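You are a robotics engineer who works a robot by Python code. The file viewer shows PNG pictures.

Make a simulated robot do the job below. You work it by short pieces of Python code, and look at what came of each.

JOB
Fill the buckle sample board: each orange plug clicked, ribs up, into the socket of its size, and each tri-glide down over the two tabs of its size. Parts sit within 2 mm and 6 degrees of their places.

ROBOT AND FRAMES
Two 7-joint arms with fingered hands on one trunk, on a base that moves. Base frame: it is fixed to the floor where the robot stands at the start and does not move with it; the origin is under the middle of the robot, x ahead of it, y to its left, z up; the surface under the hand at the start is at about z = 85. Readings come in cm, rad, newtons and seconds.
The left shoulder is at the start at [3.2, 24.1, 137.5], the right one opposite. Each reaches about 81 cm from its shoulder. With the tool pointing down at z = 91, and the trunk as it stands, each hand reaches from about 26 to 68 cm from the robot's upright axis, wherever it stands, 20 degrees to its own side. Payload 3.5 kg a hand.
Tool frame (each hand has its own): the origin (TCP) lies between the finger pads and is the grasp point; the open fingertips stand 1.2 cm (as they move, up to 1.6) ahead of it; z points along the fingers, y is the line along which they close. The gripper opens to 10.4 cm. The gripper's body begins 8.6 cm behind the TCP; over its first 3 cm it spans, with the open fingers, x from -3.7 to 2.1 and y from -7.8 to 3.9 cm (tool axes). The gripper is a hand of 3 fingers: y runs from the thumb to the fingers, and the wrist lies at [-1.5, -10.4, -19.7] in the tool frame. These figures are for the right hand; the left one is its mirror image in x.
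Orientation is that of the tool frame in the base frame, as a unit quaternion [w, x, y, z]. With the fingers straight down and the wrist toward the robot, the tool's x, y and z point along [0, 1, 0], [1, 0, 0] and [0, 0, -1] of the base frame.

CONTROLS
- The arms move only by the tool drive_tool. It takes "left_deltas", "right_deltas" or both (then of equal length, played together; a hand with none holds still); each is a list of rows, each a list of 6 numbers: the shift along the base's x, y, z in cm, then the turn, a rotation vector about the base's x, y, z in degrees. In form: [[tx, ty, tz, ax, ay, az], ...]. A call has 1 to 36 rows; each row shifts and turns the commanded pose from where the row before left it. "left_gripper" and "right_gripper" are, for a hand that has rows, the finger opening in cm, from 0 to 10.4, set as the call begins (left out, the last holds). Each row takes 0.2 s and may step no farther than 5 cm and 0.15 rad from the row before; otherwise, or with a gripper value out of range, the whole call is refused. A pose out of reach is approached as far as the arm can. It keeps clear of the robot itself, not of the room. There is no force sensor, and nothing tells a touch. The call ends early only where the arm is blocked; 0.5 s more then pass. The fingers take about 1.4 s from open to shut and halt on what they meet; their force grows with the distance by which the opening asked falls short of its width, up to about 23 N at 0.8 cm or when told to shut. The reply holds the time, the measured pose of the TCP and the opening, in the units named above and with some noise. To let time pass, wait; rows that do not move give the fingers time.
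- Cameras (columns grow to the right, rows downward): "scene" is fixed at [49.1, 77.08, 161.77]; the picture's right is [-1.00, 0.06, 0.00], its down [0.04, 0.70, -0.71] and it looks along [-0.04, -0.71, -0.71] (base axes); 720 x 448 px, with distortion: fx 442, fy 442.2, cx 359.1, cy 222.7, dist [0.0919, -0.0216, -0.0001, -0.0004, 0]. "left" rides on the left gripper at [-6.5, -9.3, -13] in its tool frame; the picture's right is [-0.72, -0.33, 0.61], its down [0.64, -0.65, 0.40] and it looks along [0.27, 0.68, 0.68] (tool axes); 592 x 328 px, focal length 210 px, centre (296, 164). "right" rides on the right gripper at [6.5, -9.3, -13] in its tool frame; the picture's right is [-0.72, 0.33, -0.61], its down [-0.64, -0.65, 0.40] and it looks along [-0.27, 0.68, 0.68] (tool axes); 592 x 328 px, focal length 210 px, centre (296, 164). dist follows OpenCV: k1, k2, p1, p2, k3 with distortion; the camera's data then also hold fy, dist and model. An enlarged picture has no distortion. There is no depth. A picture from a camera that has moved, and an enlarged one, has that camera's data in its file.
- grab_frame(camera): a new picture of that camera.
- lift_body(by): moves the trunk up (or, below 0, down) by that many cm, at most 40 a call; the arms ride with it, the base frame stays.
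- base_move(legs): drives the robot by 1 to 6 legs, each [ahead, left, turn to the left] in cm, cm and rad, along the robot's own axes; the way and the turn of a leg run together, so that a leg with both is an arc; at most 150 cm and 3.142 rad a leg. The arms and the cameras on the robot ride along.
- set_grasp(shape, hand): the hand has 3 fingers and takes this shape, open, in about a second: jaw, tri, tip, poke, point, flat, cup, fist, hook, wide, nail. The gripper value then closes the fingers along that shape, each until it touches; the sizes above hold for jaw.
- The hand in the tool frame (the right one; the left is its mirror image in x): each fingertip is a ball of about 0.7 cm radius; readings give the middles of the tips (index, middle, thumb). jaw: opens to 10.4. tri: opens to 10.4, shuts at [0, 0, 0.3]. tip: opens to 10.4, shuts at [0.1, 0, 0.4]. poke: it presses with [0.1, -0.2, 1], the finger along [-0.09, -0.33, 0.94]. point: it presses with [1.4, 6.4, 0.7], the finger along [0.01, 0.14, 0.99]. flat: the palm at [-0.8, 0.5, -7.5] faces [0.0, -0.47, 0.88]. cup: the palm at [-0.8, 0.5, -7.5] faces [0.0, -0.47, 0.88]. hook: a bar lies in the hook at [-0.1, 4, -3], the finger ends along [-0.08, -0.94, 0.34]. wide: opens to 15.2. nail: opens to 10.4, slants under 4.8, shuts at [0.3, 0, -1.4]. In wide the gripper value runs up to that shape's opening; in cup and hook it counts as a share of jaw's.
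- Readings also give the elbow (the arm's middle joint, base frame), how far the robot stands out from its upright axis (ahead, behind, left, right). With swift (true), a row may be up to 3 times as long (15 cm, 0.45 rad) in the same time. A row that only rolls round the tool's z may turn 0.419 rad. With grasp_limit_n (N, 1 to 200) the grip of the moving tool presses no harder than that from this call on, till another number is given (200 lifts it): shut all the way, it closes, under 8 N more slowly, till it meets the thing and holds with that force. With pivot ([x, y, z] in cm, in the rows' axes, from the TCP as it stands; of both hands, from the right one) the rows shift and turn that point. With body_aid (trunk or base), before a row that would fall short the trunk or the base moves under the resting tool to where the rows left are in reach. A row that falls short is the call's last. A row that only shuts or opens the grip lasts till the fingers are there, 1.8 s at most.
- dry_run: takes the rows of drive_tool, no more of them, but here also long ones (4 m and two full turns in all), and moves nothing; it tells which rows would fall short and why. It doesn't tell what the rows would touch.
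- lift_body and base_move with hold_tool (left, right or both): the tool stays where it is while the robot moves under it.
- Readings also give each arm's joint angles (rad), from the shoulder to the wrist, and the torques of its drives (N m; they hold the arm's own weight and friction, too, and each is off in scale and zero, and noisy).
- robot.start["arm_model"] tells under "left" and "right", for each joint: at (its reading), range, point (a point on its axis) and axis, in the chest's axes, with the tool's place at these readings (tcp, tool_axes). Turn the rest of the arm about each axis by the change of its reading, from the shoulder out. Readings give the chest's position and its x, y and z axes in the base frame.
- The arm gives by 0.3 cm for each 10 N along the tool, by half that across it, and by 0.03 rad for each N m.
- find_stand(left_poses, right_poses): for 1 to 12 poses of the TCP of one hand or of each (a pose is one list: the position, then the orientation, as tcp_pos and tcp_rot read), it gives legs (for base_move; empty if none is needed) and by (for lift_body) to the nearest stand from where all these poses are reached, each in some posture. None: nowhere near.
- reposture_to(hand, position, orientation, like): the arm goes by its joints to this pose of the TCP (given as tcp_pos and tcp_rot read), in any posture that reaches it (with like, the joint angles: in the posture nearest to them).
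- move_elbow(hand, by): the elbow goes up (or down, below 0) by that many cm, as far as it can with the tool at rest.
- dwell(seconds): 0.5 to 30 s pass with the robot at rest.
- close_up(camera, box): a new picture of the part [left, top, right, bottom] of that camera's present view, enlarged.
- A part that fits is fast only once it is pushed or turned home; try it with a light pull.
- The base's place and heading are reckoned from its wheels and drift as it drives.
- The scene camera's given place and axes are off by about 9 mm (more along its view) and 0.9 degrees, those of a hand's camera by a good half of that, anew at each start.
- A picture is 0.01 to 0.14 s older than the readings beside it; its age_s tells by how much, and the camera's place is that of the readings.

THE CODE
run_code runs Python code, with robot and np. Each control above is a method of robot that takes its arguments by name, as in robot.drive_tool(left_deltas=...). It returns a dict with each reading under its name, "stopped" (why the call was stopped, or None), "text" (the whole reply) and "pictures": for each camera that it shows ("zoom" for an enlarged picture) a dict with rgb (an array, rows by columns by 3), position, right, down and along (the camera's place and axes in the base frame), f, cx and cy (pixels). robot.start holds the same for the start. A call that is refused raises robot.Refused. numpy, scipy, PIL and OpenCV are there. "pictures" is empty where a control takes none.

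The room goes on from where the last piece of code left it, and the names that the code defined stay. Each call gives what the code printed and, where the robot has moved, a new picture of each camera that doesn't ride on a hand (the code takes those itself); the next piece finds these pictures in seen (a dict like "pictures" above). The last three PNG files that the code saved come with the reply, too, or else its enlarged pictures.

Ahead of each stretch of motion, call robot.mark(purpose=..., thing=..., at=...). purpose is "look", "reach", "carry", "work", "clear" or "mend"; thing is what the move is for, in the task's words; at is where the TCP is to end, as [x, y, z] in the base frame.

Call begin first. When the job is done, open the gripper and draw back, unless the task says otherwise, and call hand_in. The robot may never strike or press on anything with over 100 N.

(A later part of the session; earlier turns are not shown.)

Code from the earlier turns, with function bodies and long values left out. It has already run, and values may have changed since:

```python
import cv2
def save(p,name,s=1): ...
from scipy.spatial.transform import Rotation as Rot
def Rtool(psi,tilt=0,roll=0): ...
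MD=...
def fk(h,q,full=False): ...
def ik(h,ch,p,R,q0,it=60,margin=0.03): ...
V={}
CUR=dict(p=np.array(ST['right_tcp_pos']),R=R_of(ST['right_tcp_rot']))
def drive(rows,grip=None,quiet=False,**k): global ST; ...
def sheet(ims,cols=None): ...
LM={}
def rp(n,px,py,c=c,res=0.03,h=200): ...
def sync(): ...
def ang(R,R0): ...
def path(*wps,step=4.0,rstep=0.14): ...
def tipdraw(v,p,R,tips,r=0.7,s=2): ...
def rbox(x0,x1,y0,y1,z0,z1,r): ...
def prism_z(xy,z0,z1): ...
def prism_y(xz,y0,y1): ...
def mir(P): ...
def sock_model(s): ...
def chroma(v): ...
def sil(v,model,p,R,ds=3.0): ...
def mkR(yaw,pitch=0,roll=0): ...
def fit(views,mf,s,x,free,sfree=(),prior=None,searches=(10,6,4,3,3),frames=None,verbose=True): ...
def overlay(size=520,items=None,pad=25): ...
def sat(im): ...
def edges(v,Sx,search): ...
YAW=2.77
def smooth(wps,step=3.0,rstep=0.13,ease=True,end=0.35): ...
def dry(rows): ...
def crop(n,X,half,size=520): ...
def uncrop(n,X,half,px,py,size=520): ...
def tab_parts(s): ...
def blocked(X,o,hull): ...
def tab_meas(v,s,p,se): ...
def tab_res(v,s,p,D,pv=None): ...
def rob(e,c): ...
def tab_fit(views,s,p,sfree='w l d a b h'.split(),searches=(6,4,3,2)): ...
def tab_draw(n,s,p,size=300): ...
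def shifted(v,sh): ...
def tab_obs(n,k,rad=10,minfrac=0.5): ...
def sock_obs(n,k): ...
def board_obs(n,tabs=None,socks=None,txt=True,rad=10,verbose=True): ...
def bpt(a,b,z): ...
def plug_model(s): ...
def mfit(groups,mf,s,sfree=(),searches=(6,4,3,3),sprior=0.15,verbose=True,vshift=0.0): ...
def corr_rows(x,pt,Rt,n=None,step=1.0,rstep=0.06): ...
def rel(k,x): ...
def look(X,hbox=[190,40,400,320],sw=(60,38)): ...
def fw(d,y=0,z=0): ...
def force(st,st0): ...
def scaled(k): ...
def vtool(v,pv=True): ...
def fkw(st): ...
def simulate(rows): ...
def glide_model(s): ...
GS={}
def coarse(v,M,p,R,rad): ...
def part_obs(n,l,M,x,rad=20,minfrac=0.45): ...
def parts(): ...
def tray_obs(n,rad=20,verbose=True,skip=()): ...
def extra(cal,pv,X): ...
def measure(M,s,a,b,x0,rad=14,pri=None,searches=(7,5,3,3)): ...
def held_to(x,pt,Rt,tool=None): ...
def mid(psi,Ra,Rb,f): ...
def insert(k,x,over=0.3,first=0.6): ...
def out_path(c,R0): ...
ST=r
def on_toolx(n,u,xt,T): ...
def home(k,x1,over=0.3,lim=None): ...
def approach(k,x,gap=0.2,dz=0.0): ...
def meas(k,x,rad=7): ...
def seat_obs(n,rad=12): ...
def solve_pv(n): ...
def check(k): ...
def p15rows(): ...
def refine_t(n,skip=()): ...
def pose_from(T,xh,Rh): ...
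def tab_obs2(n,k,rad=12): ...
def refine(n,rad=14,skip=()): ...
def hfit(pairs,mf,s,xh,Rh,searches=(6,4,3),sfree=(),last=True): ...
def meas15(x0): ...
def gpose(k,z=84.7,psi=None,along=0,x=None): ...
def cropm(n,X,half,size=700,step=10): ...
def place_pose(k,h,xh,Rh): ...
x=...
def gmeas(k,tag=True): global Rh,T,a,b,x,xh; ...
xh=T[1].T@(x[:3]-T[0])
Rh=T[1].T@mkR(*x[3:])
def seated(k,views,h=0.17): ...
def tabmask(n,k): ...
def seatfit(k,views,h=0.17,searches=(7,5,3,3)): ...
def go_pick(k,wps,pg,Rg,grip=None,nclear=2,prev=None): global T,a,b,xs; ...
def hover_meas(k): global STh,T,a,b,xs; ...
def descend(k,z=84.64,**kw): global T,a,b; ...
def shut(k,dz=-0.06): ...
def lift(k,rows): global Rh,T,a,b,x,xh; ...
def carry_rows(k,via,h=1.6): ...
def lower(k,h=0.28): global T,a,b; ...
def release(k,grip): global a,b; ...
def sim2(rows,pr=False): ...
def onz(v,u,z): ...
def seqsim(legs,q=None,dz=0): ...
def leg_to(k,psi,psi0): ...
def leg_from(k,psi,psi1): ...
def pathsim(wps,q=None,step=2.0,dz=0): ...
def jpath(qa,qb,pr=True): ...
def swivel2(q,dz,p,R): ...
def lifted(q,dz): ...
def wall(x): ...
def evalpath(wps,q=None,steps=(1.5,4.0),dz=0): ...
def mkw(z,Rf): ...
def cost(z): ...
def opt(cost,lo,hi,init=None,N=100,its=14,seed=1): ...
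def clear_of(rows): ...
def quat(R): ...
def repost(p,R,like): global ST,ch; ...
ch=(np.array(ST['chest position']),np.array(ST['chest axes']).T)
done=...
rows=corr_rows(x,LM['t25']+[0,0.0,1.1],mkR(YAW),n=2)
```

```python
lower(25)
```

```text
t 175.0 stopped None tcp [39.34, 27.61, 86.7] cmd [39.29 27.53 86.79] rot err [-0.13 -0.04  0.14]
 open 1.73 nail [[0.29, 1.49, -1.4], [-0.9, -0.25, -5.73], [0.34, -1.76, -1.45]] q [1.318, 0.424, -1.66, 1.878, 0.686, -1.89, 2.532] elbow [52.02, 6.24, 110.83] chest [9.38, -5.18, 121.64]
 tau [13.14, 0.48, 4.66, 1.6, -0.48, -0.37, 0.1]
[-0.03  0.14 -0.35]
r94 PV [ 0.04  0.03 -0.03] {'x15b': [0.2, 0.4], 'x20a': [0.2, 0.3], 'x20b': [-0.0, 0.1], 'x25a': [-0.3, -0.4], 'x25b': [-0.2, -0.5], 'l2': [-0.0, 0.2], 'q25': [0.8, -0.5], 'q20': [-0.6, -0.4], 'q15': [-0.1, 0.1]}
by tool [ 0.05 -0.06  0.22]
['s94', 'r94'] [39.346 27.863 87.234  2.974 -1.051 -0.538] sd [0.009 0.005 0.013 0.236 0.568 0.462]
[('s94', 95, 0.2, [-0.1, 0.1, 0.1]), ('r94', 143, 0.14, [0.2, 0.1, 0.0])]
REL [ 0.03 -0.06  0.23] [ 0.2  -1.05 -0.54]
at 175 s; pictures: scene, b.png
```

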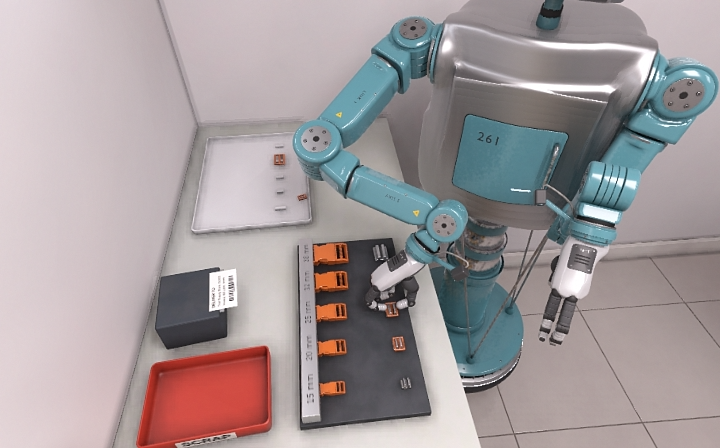

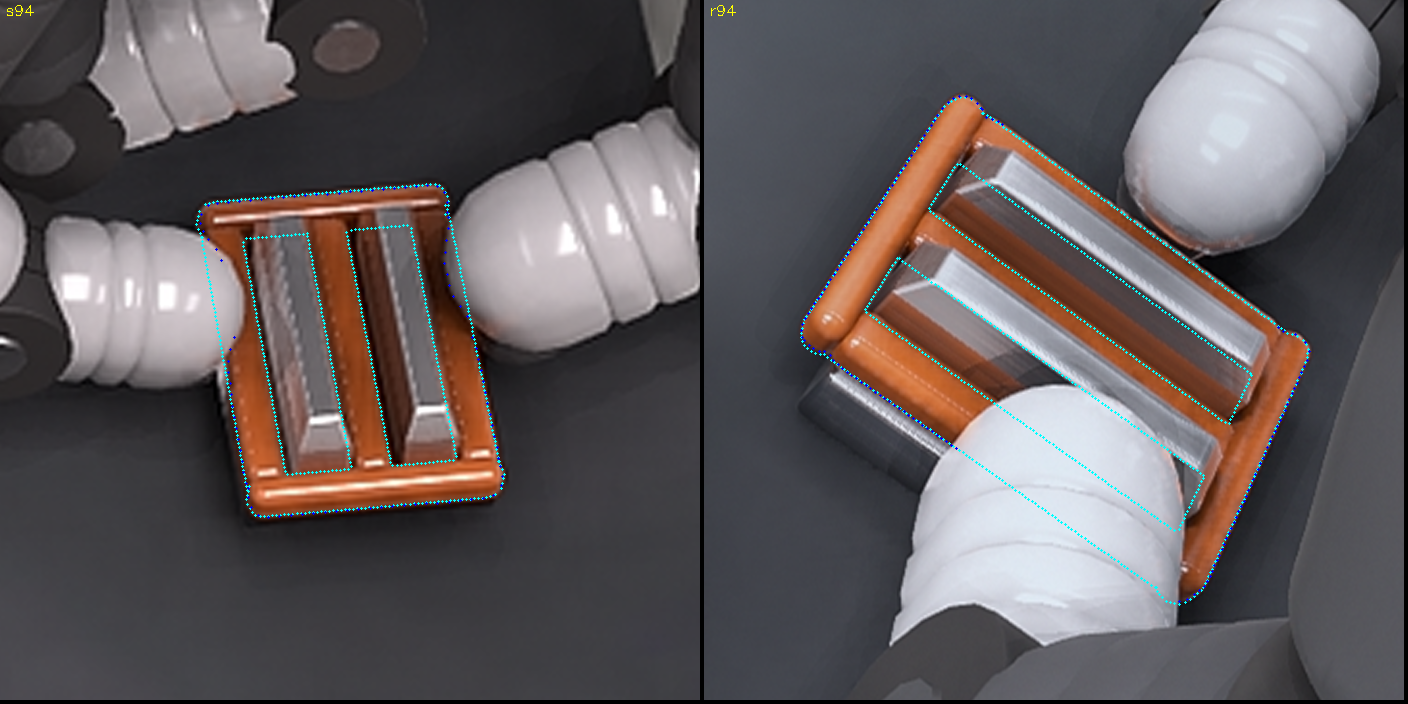

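```python
release(25,2.9)
p0,R0=CUR['p'].copy(),CUR['R'].copy();ch=(np.array(ST['chest position']),np.array(ST['chest axes']).T);qn=np.array(ST['right_joint angles'])
def worst(rows):
    P=fk('right',np.array(ST['right_joint angles']),True);Pw=(ch[1]@P[2].T).T+ch[0];Rw=ch[1]@P[1];pw=ch[1]@P[0]+ch[0];wt=Rw.T@(Pw[5]-pw);S=Pw[1]
    p,R=CUR['p'].copy(),CUR['R'].copy();o=[]
    for r in rows:
        p=p+r[:3];R=Rot.from_rotvec(np.radians(r[3:])).as_matrix()@R;Wp=p+R@wt;d=np.linalg.norm(Wp-S);u=(Wp-S)/d;a_=(30.3**2-28**2+d*d)/(2*d);rad=np.sqrt(max(0,30.3**2-a_**2));n=np.array([-0.05,1,0]);n/=np.linalg.norm(n)
        c=S+a_*u;o.append(round(c[1]-wall(c[0])-rad*np.sqrt(1-(u@n)**2),1))
    return o
GS[15]['t']=0.38;GS[15]['L']=2.14
pg,Rg=gpose(15,86.8,psi=103,along=-0.1);print(pg)
rows=smooth([(p0+[0,0,1.6],R0,1.6),(p0+[2,-1,4.5],R0,3.5),([53,17,91.5],Rtool(55),4.8),([59,2,91],Rtool(100),4.8),(pg+[0,0,2],Rg,4.0),(pg,Rg,1.5)],rstep=0.145);dry(rows);sim2(rows,True);print(worst(rows))
```

```text
t 176.3 stopped None tcp [39.34, 27.62, 86.72] cmd [39.29 27.53 86.79] rot err [-0.04 -0.11  0.06]
 open 2.88 nail [[0.17, 2.21, -1.3], [-0.95, -0.35, -4.85], [0.22, -2.24, -1.4]] q [1.318, 0.424, -1.66, 1.878, 0.686, -1.89, 2.532] elbow [52.02, 6.24, 110.83] chest [9.38, -5.18, 121.64]
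 tau [13.11, 0.91, 4.7, 1.55, -0.46, -0.4, 0.1]
r95 PV [ 0.04  0.03 -0.03] {'x15b': [0.2, 0.4], 'x20a': [0.2, 0.3], 'x20b': [-0.0, 0.1], 'x25a': [-0.3, -0.4], 'x25b': [-0.2, -0.6], 'l2': [-0.0, 0.3], 'q25': [0.8, -0.4], 'q20': [-0.6, -0.3], 'q15': [-0.1, 0.1]}
['s95', 'r95'] [39.332 27.848 87.208  3.455 -0.156 -0.056] sd [0.008 0.005 0.013 0.222 0.613 0.454]
[('s95', 102, 0.16, [-0.1, 0.1, 0.2]), ('r95', 150, 0.14, [0.1, 0.1, 0.0])]
REL [ 0.02 -0.08  0.2 ] [ 0.68 -0.16 -0.06]
[58.58 -8.32 86.8 ]
18 rows: every row is in reach
[39.4 27.6 88.2] [ 52.5   6.3 111.3] [ 29.7  22.  107.6] [ 1.34  0.43 -1.64  1.91  0.71 -1.91  2.53] True
[41.2 26.7 90.9] [ 54.2   5.1 112.8] [ 31.5  21.2 110.2] [ 1.38  0.51 -1.61  1.99  0.75 -1.94  2.5 ] True
[43.1 25.2 91.2] [ 56.4   2.7 113.9] [ 33.8  18.9 110.6] [ 1.41  0.62 -1.64  2.08  0.72 -1.87  2.38] True
[45.  23.7 91.3] [ 58.4  -0.2 115. ] [ 36.3  16.5 110.6] [ 1.44  0.74 -1.68  2.17  0.68 -1.77  2.25] True
[46.8 22.1 91.3] [ 60.   -3.4 116. ] [ 39.   14.2 110.7] [ 1.46  0.86 -1.72  2.23  0.64 -1.66  2.1 ] True
[48.7 20.6 91.4] [ 61.2  -7.  117. ] [ 41.7  12.1 110.8] [ 1.49  0.99 -1.76  2.28  0.6  -1.53  1.93] True
[50.5 19.1 91.4] [ 61.9 -10.6 117.9] [ 44.4  10.1 111. ] [ 1.51  1.11 -1.79  2.31  0.58 -1.39  1.75] True
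[52.4 17.5 91.5] [ 62.2 -14.3 118.8] [ 47.3   8.2 111.2] [ 1.53  1.24 -1.81  2.32  0.59 -1.23  1.55] True
[53.7 15.2 91.4] [ 61.8 -18.5 119.4] [ 49.9   5.4 111.2] [ 1.55  1.38 -1.84  2.34  0.61 -1.07  1.34] True
[54.8 12.5 91.4] [ 60.8 -22.9 120. ] [ 52.4   2.3 111.1] [ 1.55  1.53 -1.86  2.35  0.66 -0.89  1.1 ] True
[55.9  9.8 91.3] [ 59.4 -26.6 120.6] [ 54.9  -0.7 111. ] [ 1.55  1.66 -1.86  2.33  0.81 -0.72  0.78] True
[56.9  7.1 91.2] [ 57.8 -29.4 121.2] [ 57.5  -3.4 110.9] [ 1.51  1.77 -1.83  2.28  1.07 -0.6   0.37] True
[58.   4.5 91.1] [ 56.6 -31.3 122.1] [ 60.   -5.9 110.8] [ 1.45  1.85 -1.79  2.22  1.42 -0.53 -0.13] True
[59.   1.7 90.9] [ 55.5 -32.7 122.6] [ 62.3  -8.4 110.7] [ 1.45  1.91 -1.79  2.15  1.76 -0.56 -0.6 ] True
[58.8 -2.1 90.1] [ 53.3 -35.1 123. ] [ 62.3 -12.1 109.8] [ 1.46  2.01 -1.86  2.16  1.88 -0.57 -0.82] True
[58.7 -5.9 89.3] [ 50.9 -37.2 123. ] [ 62.4 -15.8 109. ] [ 1.5   2.12 -1.94  2.14  1.98 -0.61 -1.03] True
[58.6 -8.3 88.3] [ 49.5 -38.3 122.6] [ 62.4 -18.2 108. ] [ 1.53  2.17 -2.    2.11  2.03 -0.63 -1.16] True
[58.6 -8.3 86.8] [ 50.1 -37.9 122.1] [ 62.4 -18.2 106.5] [ 1.55  2.14 -2.06  2.09  2.03 -0.59 -1.19] True
18 elbow end [ 50.1 -37.9 122.1] min y -38.3 max x 62.2 [ 1.55  2.14 -2.06  2.09  2.03 -0.59 -1.19] True
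[np.float64(43.1), np.float64(43.6), np.float64(41.7), np.float64(39.1), np.float64(36.2), np.float64(33.0), np.float64(29.7), np.float64(26.5), np.float64(22.6), np.float64(18.5), np.float64(15.2), np.float64(12.7), np.float64(10.9), np.float64(9.6), np.float64(7.3), np.float64(5.5), np.float64(4.6), np.float64(4.9)]
at 176 s; pictures: scene, b.png
```

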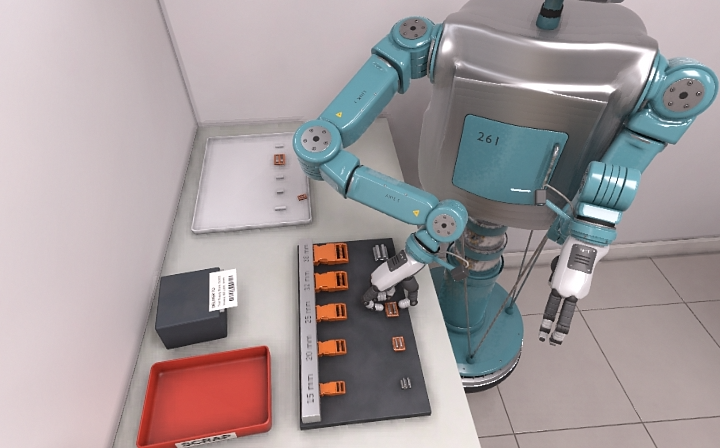

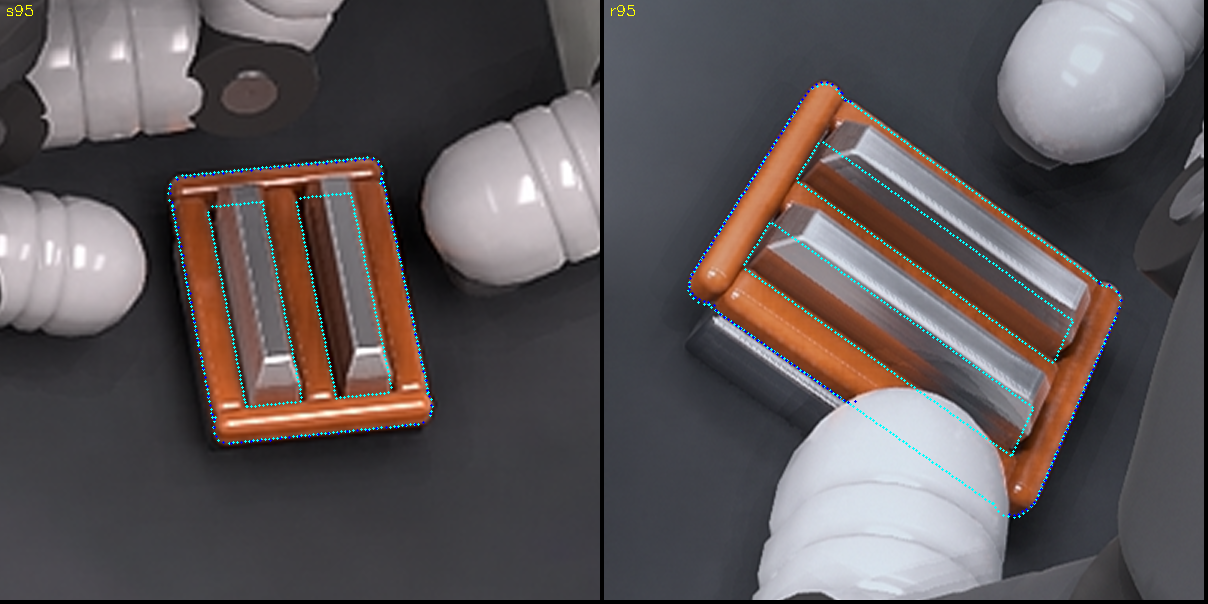

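```python
for psi in (-80,-72):
    pg,Rg=gpose(15,86.8,psi=psi,along=-0.1)
    rows=smooth([(p0+[0,0,1.6],R0,1.6),(p0+[2,-1,4.5],R0,3.5),([55,15,91.5],Rtool(-5),4.8),([61,0,91],Rtool(-45),4.8),(pg+[0,0,2],Rg,4.0),(pg,Rg,1.5)],rstep=0.145);dry(rows+[[0,0,-2.1,0,0,0]]);sim2(rows);print(min(worst(rows)))
rg=MD['right']['rg'];rng=np.random.default_rng(0)
def postures(p,R,n=150):
    S=[]
    for i in range(n):
        q,ok=ik('right',ch,p,R,rg[:,0]+(rg[:,1]-rg[:,0])*rng.random(7))
        if ok: S.append((ch[1]@fk('right',q,True)[2][3]+ch[0],q))
    return sorted(S,key=lambda s:s[0][2])
for psi in (-80,103):
    pg,Rg=gpose(15,84.7,psi=psi);print(psi)
    for e,q in postures(pg,Rg)[::3]: print('  ',e.round(0),q.round(2))
```

```text
18 rows: right hand would fall short: row 14, 15, 16 (row 14: joint 6, 7 at its end (1 is at the shoulder); short by 1.7 cm and 0.122 rad; another posture of the arm reaches the last pose; with body_aid the robot looks for a place from which the rows are in reach)
17 elbow end [ 57.1 -28.1 112.6] min y -28.1 max x 61.9 [-0.46  1.26  0.2   2.19  1.09 -1.98  2.97] False
17.4
17 rows: right hand would fall short: row 14, 15 (row 14: joint 6, 7 at its end (1 is at the shoulder); short by 1.6 cm and 0.087 rad; another posture of the arm reaches the last pose; with body_aid the robot looks for a place from which the rows are in reach)
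16 elbow end [ 57.7 -27.4 113.3] min y -27.4 max x 61.9 [-0.42  1.3   0.1   2.25  1.04 -1.98  2.97] False
16.9
-80
code8:29: RuntimeWarning: divide by zero encountered in scalar divide
  dq*=min(1,0.4/np.abs(dq).max())
   [30. -4. 93.] [ 0.32 -0.27  0.78  2.17  2.04  1.98 -1.91]
   [30. -3. 93.] [ 0.34 -0.29  0.8   2.17 -1.12 -1.95  1.22]
   [30. -3. 93.] [ 0.35 -0.29  0.81  2.17 -1.13 -1.94  1.21]
   [29. -2. 94.] [ 0.38 -0.32  0.84  2.17  1.99  1.91 -1.95]
   [29. -2. 94.] [ 0.39 -0.33  0.85  2.17  1.98  1.89 -1.95]
   [29. -1. 94.] [ 0.4  -0.34  0.87  2.17 -1.17 -1.88  1.18]
   [29. -1. 94.] [ 0.41 -0.34  0.87  2.17  1.97  1.87 -1.96]
   [29. -1. 94.] [ 0.42 -0.35  0.88  2.17 -1.18 -1.86  1.18]
   [29. -0. 94.] [ 0.43 -0.36  0.9   2.17  1.95  1.84 -1.97]
   [29. -0. 94.] [ 0.44 -0.36  0.91  2.17 -1.19 -1.84  1.16]
   [29. -0. 95.] [ 0.44 -0.37  0.91  2.17  1.94  1.83 -1.98]
   [ 60. -24. 115.] [ 0.07  1.39 -0.49  2.17 -1.98  1.89  0.11]
   [ 60. -24. 116.] [ 0.27  1.44 -0.72  2.17 -1.95  1.84  0.13]
   [ 61. -22. 118.] [ 0.94  1.48 -1.44  2.17 -1.9   1.75  0.16]
   [ 61. -22. 118.] [ 1.17  1.48 -1.68  2.17  1.25 -1.73 -2.97]
   [ 61. -22. 119.] [ 1.42  1.47 -1.95  2.17 -1.87  1.7   0.18]
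   [ 61. -21. 119.] [ 1.59  1.46 -2.12  2.17 -1.86  1.68  0.18]
   [ 37.  16. 120.] [ 1.69 -0.36  2.24  2.17 -1.82 -0.59  1.08]
   [ 37.  16. 120.] [ 1.7  -0.36  2.25  2.17  1.31  0.57 -2.05]
   [ 62. -20. 121.] [ 1.93  1.42 -2.51  2.17  1.31 -1.62 -2.94]
   [ 62. -20. 121.] [ 1.95  1.42 -2.52  2.17 -1.83  1.62  0.2 ]
   [ 62. -20. 121.] [ 1.96  1.42 -2.53  2.17 -1.83  1.62  0.2 ]
   [ 62. -20. 121.] [ 1.96  1.42 -2.54  2.17 -1.83  1.61  0.2 ]
   [ 62. -20. 121.] [-1.12  1.74  0.54  2.17  1.32 -1.6  -2.93]
   [ 62. -20. 121.] [-1.12  1.74  0.54  2.17  1.32 -1.6  -2.93]
   [ 62. -19. 122.] [-1.03  1.77  0.42  2.17 -1.8   1.56  0.22]
   [ 39.  16. 122.] [ 1.8  -0.28  2.35  2.17 -1.96 -0.45  1.17]
   [ 42.  15. 126.] [ 1.91 -0.15  2.48  2.17  0.86  0.3  -1.71]
   [ 44.  14. 127.] [ 1.96 -0.09  2.53  2.17  0.59  0.24 -1.47]
   [ 44.  14. 127.] [ 1.96 -0.08  2.54  2.17 -2.57 -0.24  1.69]
   [ 60.  -7. 131.] [-0.84  2.32 -0.1   2.17  1.59 -0.97 -2.86]
   [ 57.  -1. 132.] [-0.88  2.53 -0.21  2.17  1.71 -0.74 -2.88]
   [ 57.  -1. 132.] [-0.88  2.54 -0.21  2.17  1.71 -0.74 -2.88]
103
   [ 37. -23.  93.] [-0.14  0.21  1.11  2.05  1.09 -1.98 -1.24]
   [ 37. -23.  93.] [-0.16  0.21  1.1   2.05 -2.04  1.96  1.91]
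   [ 37. -25.  94.] [-0.2   0.24  1.08  2.05  1.14 -1.91 -1.21]
   [ 38. -27.  95.] [-0.29  0.29  1.03  2.05  1.21 -1.81 -1.16]
   [ 39. -32.  98.] [-0.47  0.4   0.95  2.05  1.33 -1.61 -1.1 ]
   [ 39. -32.  99.] [-0.5   0.41  0.94  2.05 -1.79  1.57  2.05]
   [ 40. -36. 102.] [-0.65  0.52  0.89  2.05 -1.69  1.39  2.08]
   [ 42. -37. 105.] [ 2.37  2.54 -2.28  2.05  1.52 -1.25 -1.05]
   [ 43. -38. 107.] [ 2.29  2.48 -2.29  2.05  1.56 -1.16 -1.04]
   [ 45. -39. 111.] [-0.99  0.75  0.85  2.05 -1.49  1.    2.09]
   [ 53.   7. 113.] [1.44 0.26 2.09 2.05 2.04 1.95 0.04]
   [ 46. -39. 113.] [-1.12  0.83  0.86  2.05  1.73 -0.88 -1.07]
   [ 46. -39. 114.] [ 2.    2.3  -2.28  2.05  1.74 -0.86 -1.07]
   [ 54.   6. 115.] [1.5  0.29 2.12 2.05 1.98 1.88 0.01]
   [ 49. -39. 118.] [ 1.81  2.2  -2.24  2.05  1.87 -0.7  -1.13]
   [ 50. -38. 120.] [ 1.65  2.13 -2.18  2.05  1.99 -0.58 -1.2 ]
   [ 51. -38. 121.] [ 1.6   2.12 -2.16  2.05 -1.12  0.56  1.92]
   [ 57.   3. 122.] [ 1.8   0.48  2.23  2.05  1.78  1.54 -0.1 ]
   [ 53. -35. 125.] [ 1.29  2.03 -2.01  2.05 -0.82  0.4   1.69]
   [ 54. -35. 125.] [ 1.2   2.01 -1.95  2.05 -0.71  0.37  1.6 ]
   [ 59.  -2. 127.] [-1.1   2.48 -0.85  2.05  1.63  1.26 -0.14]
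   [ 55. -32. 128.] [ 0.89  1.97 -1.76  2.05 -0.28  0.3   1.23]
   [ 57. -29. 129.] [ 0.58  1.96 -1.56  2.05  0.21  0.3   0.79]
   [ 57. -29. 130.] [ 0.5   1.96 -1.51  2.05 -2.82 -0.31 -2.46]
   [ 57. -28. 130.] [ 0.41  1.97 -1.45  2.05 -2.69 -0.32 -2.56]
   [ 57. -27. 130.] [ 0.33  1.97 -1.39  2.05 -2.58 -0.34 -2.66]
   [ 58. -26. 131.] [ 0.18  1.99 -1.3   2.05  0.73  0.38  0.34]
   [ 58. -25. 131.] [ 0.13  1.99 -1.27  2.05  0.78  0.39  0.29]
   [ 58. -25. 131.] [ 0.12  1.99 -1.26  2.05  0.79  0.4   0.28]
   [ 58. -25. 131.] [ 0.08  2.   -1.24  2.05 -2.31 -0.41 -2.89]
   [ 59. -24. 132.] [ 0.02  2.01 -1.2   2.05 -2.25 -0.43 -2.94]
   [ 59. -24. 132.] [-0.01  2.01 -1.18  2.05 -2.23 -0.44 -2.96]
   [ 59. -23. 132.] [-0.03  2.02 -1.17  2.05 -2.21 -0.45 -2.97]
   [ 60. -16. 132.] [ 2.66  1.    2.19  2.05  1.27  0.69 -0.06]
at 176 s; pictures: scene
```

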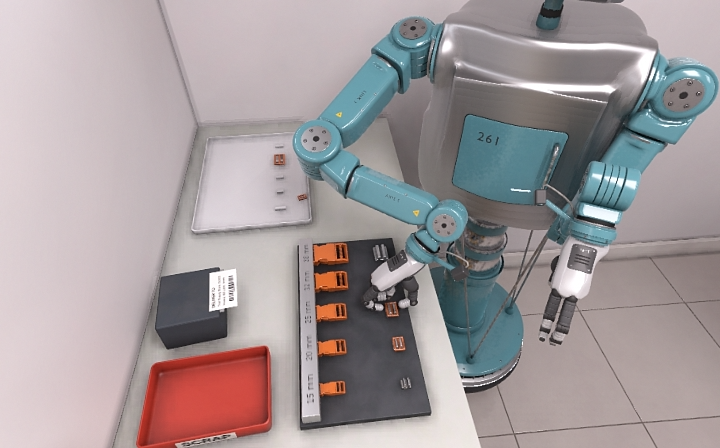

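```python
def jeval(qa,qb):
    Pq=[fk('right',qa+(qb-qa)*f,True) for f in np.linspace(0,1,11)];P=np.array([ch[1]@p[0]+ch[0] for p in Pq]);E=np.array([ch[1]@p[2][3]+ch[0] for p in Pq]);tl=max(np.degrees(np.arccos(min(1,-(ch[1]@p[1])[2,2]))) for p in Pq)
    return P[:,2].min(),(E[:,1]-wall(E[:,0])).min(),tl,np.linalg.norm(np.diff(P,axis=0),axis=1).sum()
pg,Rg=gpose(15,86.8,psi=103,along=-0.1);out=[]
for G,ps in (([57,8,93],70),([58,4,93],80),([60,2,93],90),([59,1,93],103),([62,2,93],70),([62,0,93],80)):
    E,Q,bad=pathsim([(p0+[2,-1,4.5],R0),([53,17,92],Rtool(ps*0.55)),(G,Rtool(ps))]);qa=Q[-1];print(G,ps,qa.round(2),E[-1].round(0))
    for z_ in (91,93):
        for seed in ([0.89,1.97,-1.76,2.05,-0.28,0.3,1.23],[0.58,1.96,-1.56,2.05,0.21,0.3,0.79],[0.18,1.99,-1.3,2.05,0.73,0.38,0.34],[0.6,2.1,-1.45,2.1,2.7,-0.35,-1.7],[0.5,2.1,-1.3,2.1,1.2,0.2,0]):
            qb,ok=ik('right',ch,[pg[0],pg[1],z_],Rg,seed)
            if ok: print('    ',z_,qb.round(2),np.round(jeval(qa,qb),1),(ch[1]@fk('right',qb,True)[2][3]+ch[0]).round(0))
```

```text
[57, 8, 93] 70 [ 1.52  1.75 -1.79  2.38  0.82 -0.79  0.84] [ 58. -29. 121.]
     91 [ 0.77  2.15 -1.55  2.16 -0.32  0.39  1.36] [91.  10.7 14.8 20.4] [ 53. -33. 133.]
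     91 [ 0.49  2.16 -1.41  2.16  0.18  0.38  0.92] [90.4 11.8  7.6 18.4] [ 54. -29. 135.]
     91 [ 0.15  2.21 -1.26  2.16  0.71  0.48  0.44] [89.  12.4  1.8 18.1] [ 56. -24. 137.]
     91 [ 0.78  2.15 -1.56  2.16  2.8  -0.4  -1.76] [89.1 10.7 16.3 22.1] [ 53. -33. 132.]
     91 [ 0.02  2.24 -1.2   2.16  0.86  0.54  0.31] [88.7 12.5  2.7 18.3] [ 56. -22. 138.]
     93 [ 0.76  2.2  -1.5   2.18 -0.32  0.43  1.4 ] [93.  10.3 15.9 20.5] [ 52. -33. 134.]
     93 [ 0.47  2.22 -1.38  2.18  0.17  0.42  0.95] [91.6 11.4  8.5 18.4] [ 53. -29. 137.]
     93 [ 0.14  2.28 -1.25  2.18  0.7   0.52  0.48] [89.8 11.9  2.2 18.4] [ 55. -24. 139.]
     93 [ 0.77  2.2  -1.5   2.18  2.81 -0.43 -1.73] [89.6 10.3 16.4 22.3] [ 52. -33. 134.]
     93 [ 0.01  2.31 -1.21  2.18  0.85  0.58  0.35] [89.4 12.1  2.8 18.8] [ 55. -21. 140.]
[58, 4, 93] 80 [ 1.44  1.91 -1.74  2.34  1.13 -0.6   0.34] [ 56. -33. 123.]
     91 [ 0.77  2.15 -1.55  2.16 -0.32  0.39  1.36] [91.  10.1 15.8 18.3] [ 53. -33. 133.]
     91 [ 0.49  2.16 -1.41  2.16  0.18  0.38  0.92] [91.  10.6 10.2 15.9] [ 54. -29. 135.]
     91 [ 0.15  2.21 -1.26  2.16  0.71  0.48  0.44] [90.6 10.8  5.5 14.5] [ 56. -24. 137.]
     91 [ 0.78  2.15 -1.56  2.16  2.8  -0.4  -1.76] [90.4 10.1  9.1 15.2] [ 53. -33. 132.]
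     91 [ 0.02  2.24 -1.2   2.16  0.86  0.54  0.31] [90.4 10.8  4.3 14.4] [ 56. -22. 138.]
     93 [ 0.76  2.2  -1.5   2.18 -0.32  0.43  1.4 ] [93.   9.7 16.8 18.6] [ 52. -33. 134.]
     93 [ 0.47  2.22 -1.38  2.18  0.17  0.42  0.95] [92.7 10.3 11.  16. ] [ 53. -29. 137.]
     93 [ 0.14  2.28 -1.25  2.18  0.7   0.52  0.48] [91.5 10.5  6.1 14.8] [ 55. -24. 139.]
     93 [ 0.77  2.2  -1.5   2.18  2.81 -0.43 -1.73] [91.   9.7  9.2 15.3] [ 52. -33. 134.]
     93 [ 0.01  2.31 -1.21  2.18  0.85  0.58  0.35] [91.2 10.5  4.9 14.8] [ 55. -21. 140.]
[60, 2, 93] 90 [ 1.43  1.95 -1.72  2.21  1.58 -0.57 -0.27] [ 55. -34. 123.]
     91 [ 0.77  2.15 -1.55  2.16 -0.32  0.39  1.36] [91.   9.8 18.  19.8] [ 53. -33. 133.]
     91 [ 0.49  2.16 -1.41  2.16  0.18  0.38  0.92] [91.  10.1 13.7 17.2] [ 54. -29. 135.]
     91 [ 0.15  2.21 -1.26  2.16  0.71  0.48  0.44] [91.  10.2 10.7 16.1] [ 56. -24. 137.]
     91 [ 0.78  2.15 -1.56  2.16  2.8  -0.4  -1.76] [91.   9.7  4.7 11.7] [ 53. -33. 132.]
     91 [ 0.02  2.24 -1.2   2.16  0.86  0.54  0.31] [91.  10.2 10.2 16.1] [ 56. -22. 138.]
     93 [ 0.76  2.2  -1.5   2.18 -0.32  0.43  1.4 ] [92.9  9.5 19.2 20.6] [ 52. -33. 134.]
     93 [ 0.47  2.22 -1.38  2.18  0.17  0.42  0.95] [92.5  9.9 14.6 17.7] [ 53. -29. 137.]
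     93 [ 0.14  2.28 -1.25  2.18  0.7   0.52  0.48] [91.8 10.  11.5 16.6] [ 55. -24. 139.]
     93 [ 0.77  2.2  -1.5   2.18  2.81 -0.43 -1.73] [91.9  9.4  4.7 11.5] [ 52. -33. 134.]
     93 [ 0.01  2.31 -1.21  2.18  0.85  0.58  0.35] [91.6 10.  11.  16.8] [ 55. -21. 140.]
[59, 1, 93] 103 [ 1.52  1.95 -1.77  2.16  1.84 -0.68 -0.69] [ 55. -34. 122.]
     91 [ 0.77  2.15 -1.55  2.16 -0.32  0.39  1.36] [91.   9.4 20.4 23.2] [ 53. -33. 133.]
     91 [ 0.49  2.16 -1.41  2.16  0.18  0.38  0.92] [91.   9.7 16.6 20. ] [ 54. -29. 135.]
     91 [ 0.15  2.21 -1.26  2.16  0.71  0.48  0.44] [90.7  9.8 14.2 18.7] [ 56. -24. 137.]
     91 [ 0.78  2.15 -1.56  2.16  2.8  -0.4  -1.76] [91.   9.4  4.7 10.4] [ 53. -33. 132.]
     91 [ 0.02  2.24 -1.2   2.16  0.86  0.54  0.31] [90.6  9.8 14.  18.9] [ 56. -22. 138.]
     93 [ 0.76  2.2  -1.5   2.18 -0.32  0.43  1.4 ] [92.3  9.1 21.6 24.3] [ 52. -33. 134.]
     93 [ 0.47  2.22 -1.38  2.18  0.17  0.42  0.95] [91.7  9.5 17.4 20.9] [ 53. -29. 137.]
     93 [ 0.14  2.28 -1.25  2.18  0.7   0.52  0.48] [91.2  9.6 15.  19.7] [ 55. -24. 139.]
     93 [ 0.77  2.2  -1.5   2.18  2.81 -0.43 -1.73] [92.5  9.1  4.6 10.2] [ 52. -33. 134.]
     93 [ 0.01  2.31 -1.21  2.18  0.85  0.58  0.35] [91.   9.6 14.8 20. ] [ 55. -21. 140.]
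[62, 2, 93] 70 [ 1.41  1.96 -1.71  2.27  1.1  -0.58  0.44] [ 55. -34. 123.]
     91 [ 0.77  2.15 -1.55  2.16 -0.32  0.39  1.36] [91.   9.7 15.5 16.5] [ 53. -33. 133.]
     91 [ 0.49  2.16 -1.41  2.16  0.18  0.38  0.92] [91.  10.  10.3 14.1] [ 54. -29. 135.]
     91 [ 0.15  2.21 -1.26  2.16  0.71  0.48  0.44] [91.  10.1  6.1 13.1] [ 56. -24. 137.]
     91 [ 0.78  2.15 -1.56  2.16  2.8  -0.4  -1.76] [90.4  9.7  9.1 13.5] [ 53. -33. 132.]
     91 [ 0.02  2.24 -1.2   2.16  0.86  0.54  0.31] [90.9 10.1  5.1 13.1] [ 56. -22. 138.]
     93 [ 0.76  2.2  -1.5   2.18 -0.32  0.43  1.4 ] [93.   9.4 16.5 17. ] [ 52. -33. 134.]
     93 [ 0.47  2.22 -1.38  2.18  0.17  0.42  0.95] [92.9  9.8 11.1 14.3] [ 53. -29. 137.]
     93 [ 0.14  2.28 -1.25  2.18  0.7   0.52  0.48] [92.  10.   6.6 13.4] [ 55. -24. 139.]
     93 [ 0.77  2.2  -1.5   2.18  2.81 -0.43 -1.73] [91.   9.4  9.3 13.6] [ 52. -33. 134.]
     93 [ 0.01  2.31 -1.21  2.18  0.85  0.58  0.35] [91.7 10.   5.6 13.5] [ 55. -21. 140.]
[62, 0, 93] 80 [ 1.34  2.01 -1.68  2.22  1.47 -0.5  -0.07] [ 54. -35. 125.]
     91 [ 0.77  2.15 -1.55  2.16 -0.32  0.39  1.36] [91.   9.3 16.8 17.4] [ 53. -33. 133.]
     91 [ 0.49  2.16 -1.41  2.16  0.18  0.38  0.92] [91.   9.4 12.7 14.7] [ 54. -29. 135.]
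     91 [ 0.15  2.21 -1.26  2.16  0.71  0.48  0.44] [91.   9.4  9.9 13.6] [ 56. -24. 137.]
     91 [ 0.78  2.15 -1.56  2.16  2.8  -0.4  -1.76] [91.   9.3  4.7 10.1] [ 53. -33. 132.]
     91 [ 0.02  2.24 -1.2   2.16  0.86  0.54  0.31] [91.   9.4  9.4 13.7] [ 56. -22. 138.]
     93 [ 0.76  2.2  -1.5   2.18 -0.32  0.43  1.4 ] [93.   9.1 17.9 18.2] [ 52. -33. 134.]
     93 [ 0.47  2.22 -1.38  2.18  0.17  0.42  0.95] [92.9  9.3 13.5 15.1] [ 53. -29. 137.]
     93 [ 0.14  2.28 -1.25  2.18  0.7   0.52  0.48] [92.4  9.4 10.6 14.1] [ 55. -24. 139.]
     93 [ 0.77  2.2  -1.5   2.18  2.81 -0.43 -1.73] [91.9  9.1  4.9 10. ] [ 52. -33. 134.]
     93 [ 0.01  2.31 -1.21  2.18  0.85  0.58  0.35] [92.3  9.4 10.1 14.2] [ 55. -21. 140.]
at 176 s; pictures: none, as the robot has not moved
```

```python
def best_leg(p,R,seeds,zmin=88.5):
    global ch
    ch=(np.array(ST['chest position']),np.array(ST['chest axes']).T);qa=np.array(ST['right_joint angles']);o=[]
    for s in seeds:
        qb,ok=ik('right',ch,p,R,s)
        if ok: e=jeval(qa,qb);o.append((e[3]+0.3*e[2]+5*max(0,zmin-e[0])+5*max(0,9.5-e[1]),qb,e))
    o.sort(key=lambda a:a[0])
    for c,qb,e in o: print(round(c,1),qb.round(2),np.round(e,1))
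    return [(qb,e) for c,qb,e in o if e[0]>zmin-0.5 and e[1]>8.5]
G=np.array([58,4,92.5])
rows=smooth([(p0+[0,0,1.6],R0,1.6),(p0+[2,-1,4.5],R0,3.5),([53,17,92],Rtool(48),4.8),(G,Rtool(80),4.5)],rstep=0.148);print(worst(rows))
if dry(rows) and min(worst(rows))>9.5:
    drive(rows[:2],quiet=True)
    robot.mark(purpose='reach',thing='15 mm tri-glide',at=[float(a) for a in pg])
    drive(rows[2:])
    pb=[pg[0],pg[1],90.0];L=best_leg(pb,Rg,[[0.49,2.16,-1.41,2.16,0.18,0.38,0.92],[0.3,2.18,-1.33,2.16,0.5,0.42,0.63],[0.15,2.21,-1.26,2.16,0.71,0.48,0.44]])
    if L:
        repost(pb,Rg,L[0][0]);rows=smooth([(pg+[0,0,1.3],Rg,2.0),(pg,Rg,1.4)])
        if clear_of(rows)>9 and dry(rows): drive(rows);hover_meas(15);print(pg)
```

```text
[np.float64(43.1), np.float64(43.6), np.float64(41.3), np.float64(38.4), np.float64(35.0), np.float64(31.3), np.float64(27.5), np.float64(22.3), np.float64(17.2), np.float64(13.0), np.float64(9.9)]
11 rows: every row is in reach
t 179.5 stopped None tcp [57.82, 4.0, 92.4] cmd [58.   4.  92.5] rot err [0.24 0.09 0.02]
 open 2.9 nail [[0.17, 2.21, -1.3], [-0.93, -0.36, -4.69], [0.22, -2.24, -1.4]] q [1.459, 1.906, -1.756, 2.344, 1.117, -0.6, 0.347] elbow [55.47, -32.53, 122.29] chest [9.57, -5.2, 121.24]
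 tau [2.17, 3.76, 4.81, 0.71, 0.04, 0.5, 0.06]
16.0 [ 0.15  2.19 -1.26  2.16  0.71  0.46  0.43] [89.8 10.7  5.1 14.5]
16.9 [ 0.31  2.16 -1.33  2.16  0.5   0.4   0.62] [90.  10.7  6.8 14.9]
18.7 [ 0.5   2.14 -1.42  2.16  0.18  0.37  0.91] [90.  10.6  9.8 15.8]
t 182.2 stopped None tcp [58.61, -8.33, 90.02] cmd [58.58 -8.32 90.  ] rot err [ 0.04 -0.34 -0.03]
 open 2.9 nail [[0.17, 2.21, -1.3], [-0.93, -0.36, -4.69], [0.22, -2.24, -1.4]] q [0.176, 2.171, -1.269, 2.149, 0.689, 0.44, 0.443] elbow [56.07, -25.0, 135.93] chest [9.39, -5.33, 121.49]
 tau [3.12, 12.22, 1.07, -0.38, 0.19, 0.34, 0.05]
[(np.float64(18.2), 0, [57.0, -26.0, 133.0]), (np.float64(18.2), 0, [57.0, -26.0, 133.0])]
2 rows: every row is in reach
t 183.1 stopped None tcp [58.65, -8.26, 86.74] cmd [58.58 -8.32 86.8 ] rot err [ 0.15 -0.33 -0.03]
 open 2.9 nail [[0.17, 2.21, -1.3], [-0.93, -0.36, -4.69], [0.22, -2.24, -1.4]] q [0.197, 2.054, -1.295, 2.093, 0.698, 0.389, 0.391] elbow [57.35, -25.64, 132.98] chest [9.39, -5.32, 121.49]
 tau [2.24, 12.6, 1.7, -0.5, 0.08, 0.35, 0.12]
r96 res {'gE': [-0.2, -0.1]} PV [-0.05 -0.02 -0.03]
['s96', 'r96'] [ 58.317  -8.431  85.446 109.156   0.      0.   ] sd [0.008 0.023 0.031 0.346]
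[('s96', 7, 0.49, [-0.1, 0.0, -0.0]), ('r96', 253, 0.35, [0.3, -0.0, 0.0])]
tool [58.68 -8.3  86.72] LM [58.31 -8.45 85.46]
[58.58 -8.32 86.8 ]
at 183 s; pictures: scene, b.png
```

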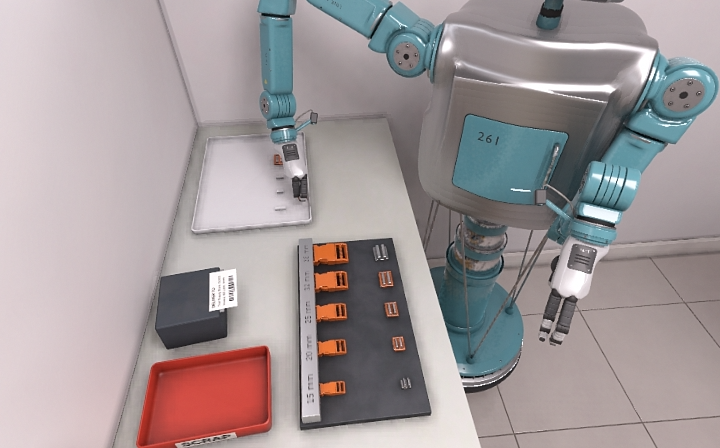

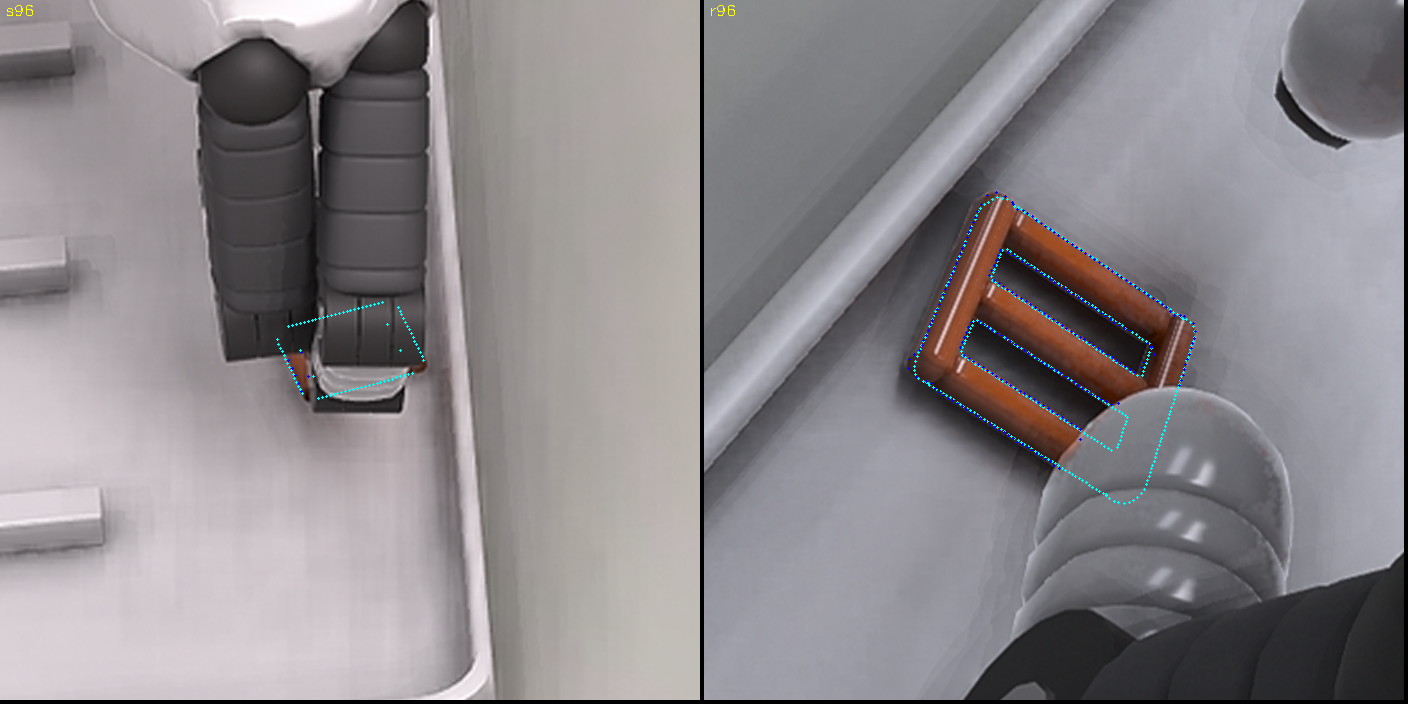

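```python
s=dict(GS[15]);s.update(L=2.2,t=0.39,rw=0.29)
xs,s=mfit([[['sT2','r96'],np.r_[58.3,-8.44,85.46,109,0,0],[0,1,2,3],{2:0.05}]],glide_model,s,sfree=['L','W','t','rw','bw','cw'],searches=(8,6,4,3,3),vshift=0.4,sprior=0.06)
save(sheet(overlay(700,pad=25)),'b.png');save(crop('r96',LM['gE'],90,800),'c.png')
```

```text
['sT2', 'r96'] [ 58.311  -8.437  85.453 109.204   0.      0.   ] sd [0.008 0.013 0.017 0.328]
{'L': 2.136, 'W': 1.711, 't': 0.39, 'rw': 0.26, 'bw': 0.272, 'cw': 0.254}
[('sT2', 43, 0.16, [-0.2, 0.4, 0.1]), ('r96', 254, 0.29, [-0.0, 0.1, 0.1])]
at 183 s; pictures: b.png, c.png
```

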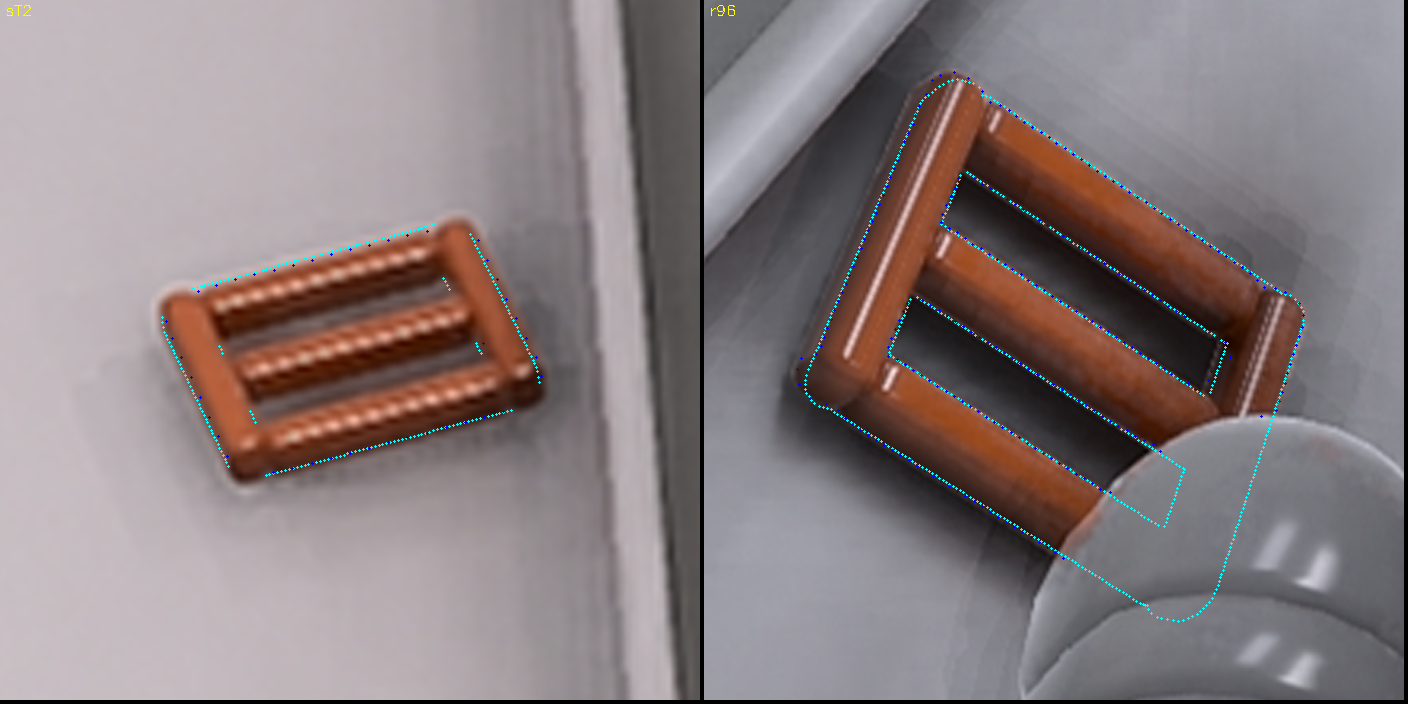

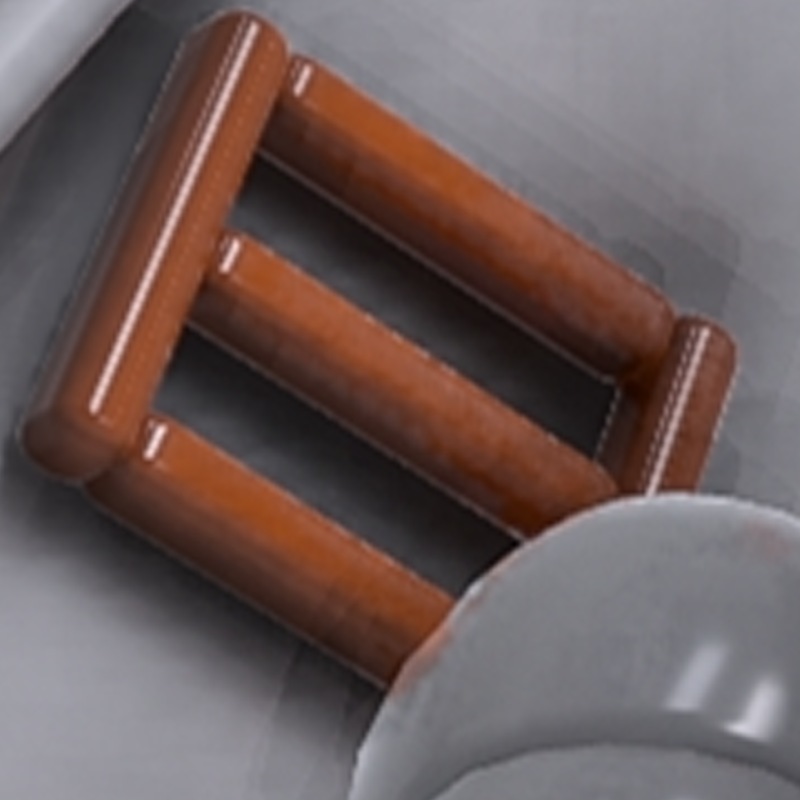

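```python
s.update(L=2.18,rw=0.285);GS[15]=s;a,b='r96','s96';T=vtool(V[a]);descend(15,z=84.66,psi=106,along=-0.1)
```

```text
[-0.11 -0.   -2.06] [-0.06  0.22  3.08]
t 184.0 stopped None tcp [58.58, -8.32, 84.79] cmd [58.47 -8.33 84.74] rot err [ 0.15  0.03 -0.21]
 open 2.96 nail [[0.17, 2.21, -1.3], [-0.93, -0.36, -4.69], [0.21, -2.21, -1.34]] q [0.145, 1.986, -1.26, 2.033, 0.644, 0.405, 0.394] elbow [58.44, -25.25, 131.09] chest [9.39, -5.32, 121.49]
 tau [3.3, 12.82, 1.12, -0.35, 0.1, 0.28, 0.06]
r97 res {'gE': [-0.1, -0.1]} PV [-0.04  0.01  0.  ]
[58.59 -8.34 84.71] [58.57 -8.3  84.66] [ 0.12  0.22 -0.11] [ 0.06 -0.53  0.58]
at 184 s; pictures: scene, b.png
```

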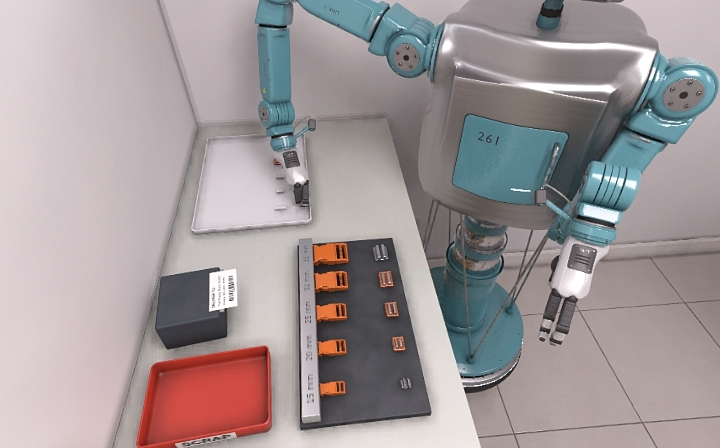

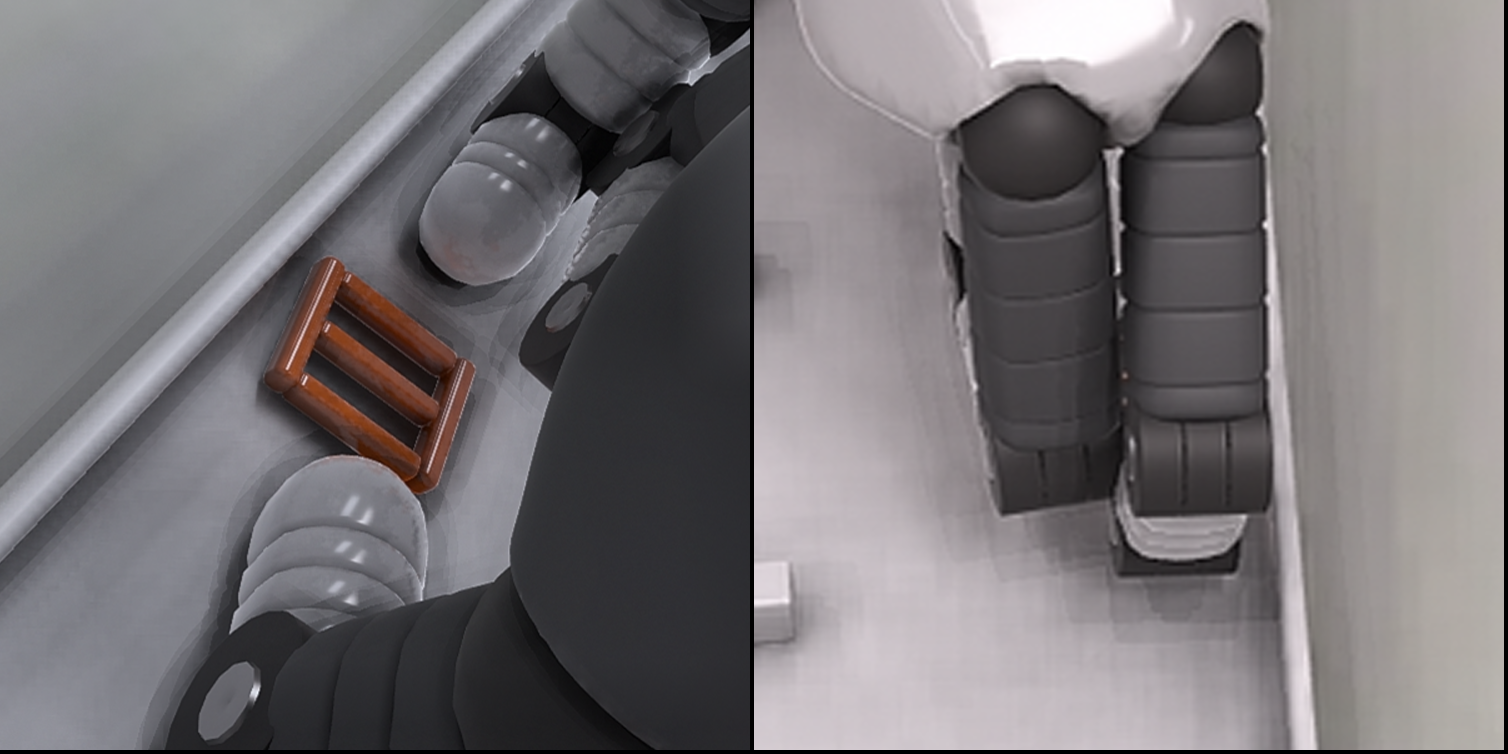

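```python
def tipshift(n0,n1):
    for nm,t in (('index',[0.2,2.2,-1.3]),('thumb',[0.2,-2.25,-1.45])):
        out=[]
        for n in (n0,n1):
            Tt=vtool(V[n]);out.append(cv2.cvtColor(crop(n,Tt[0]+Tt[1]@np.array(t),60,240),cv2.COLOR_RGB2GRAY))
        yield out
ims=[i for pr in tipshift('r96','r97') for i in pr]+[i for pr in tipshift('r69','r70') for i in pr]
S=sheet([cv2.cvtColor(cv2.resize(i,(360,360)),cv2.COLOR_GRAY2RGB) for i in ims],4);S[::30,::3]=(255,0,0);save(S,'b.png')
```

```text
at 184 s; pictures: b.png
```

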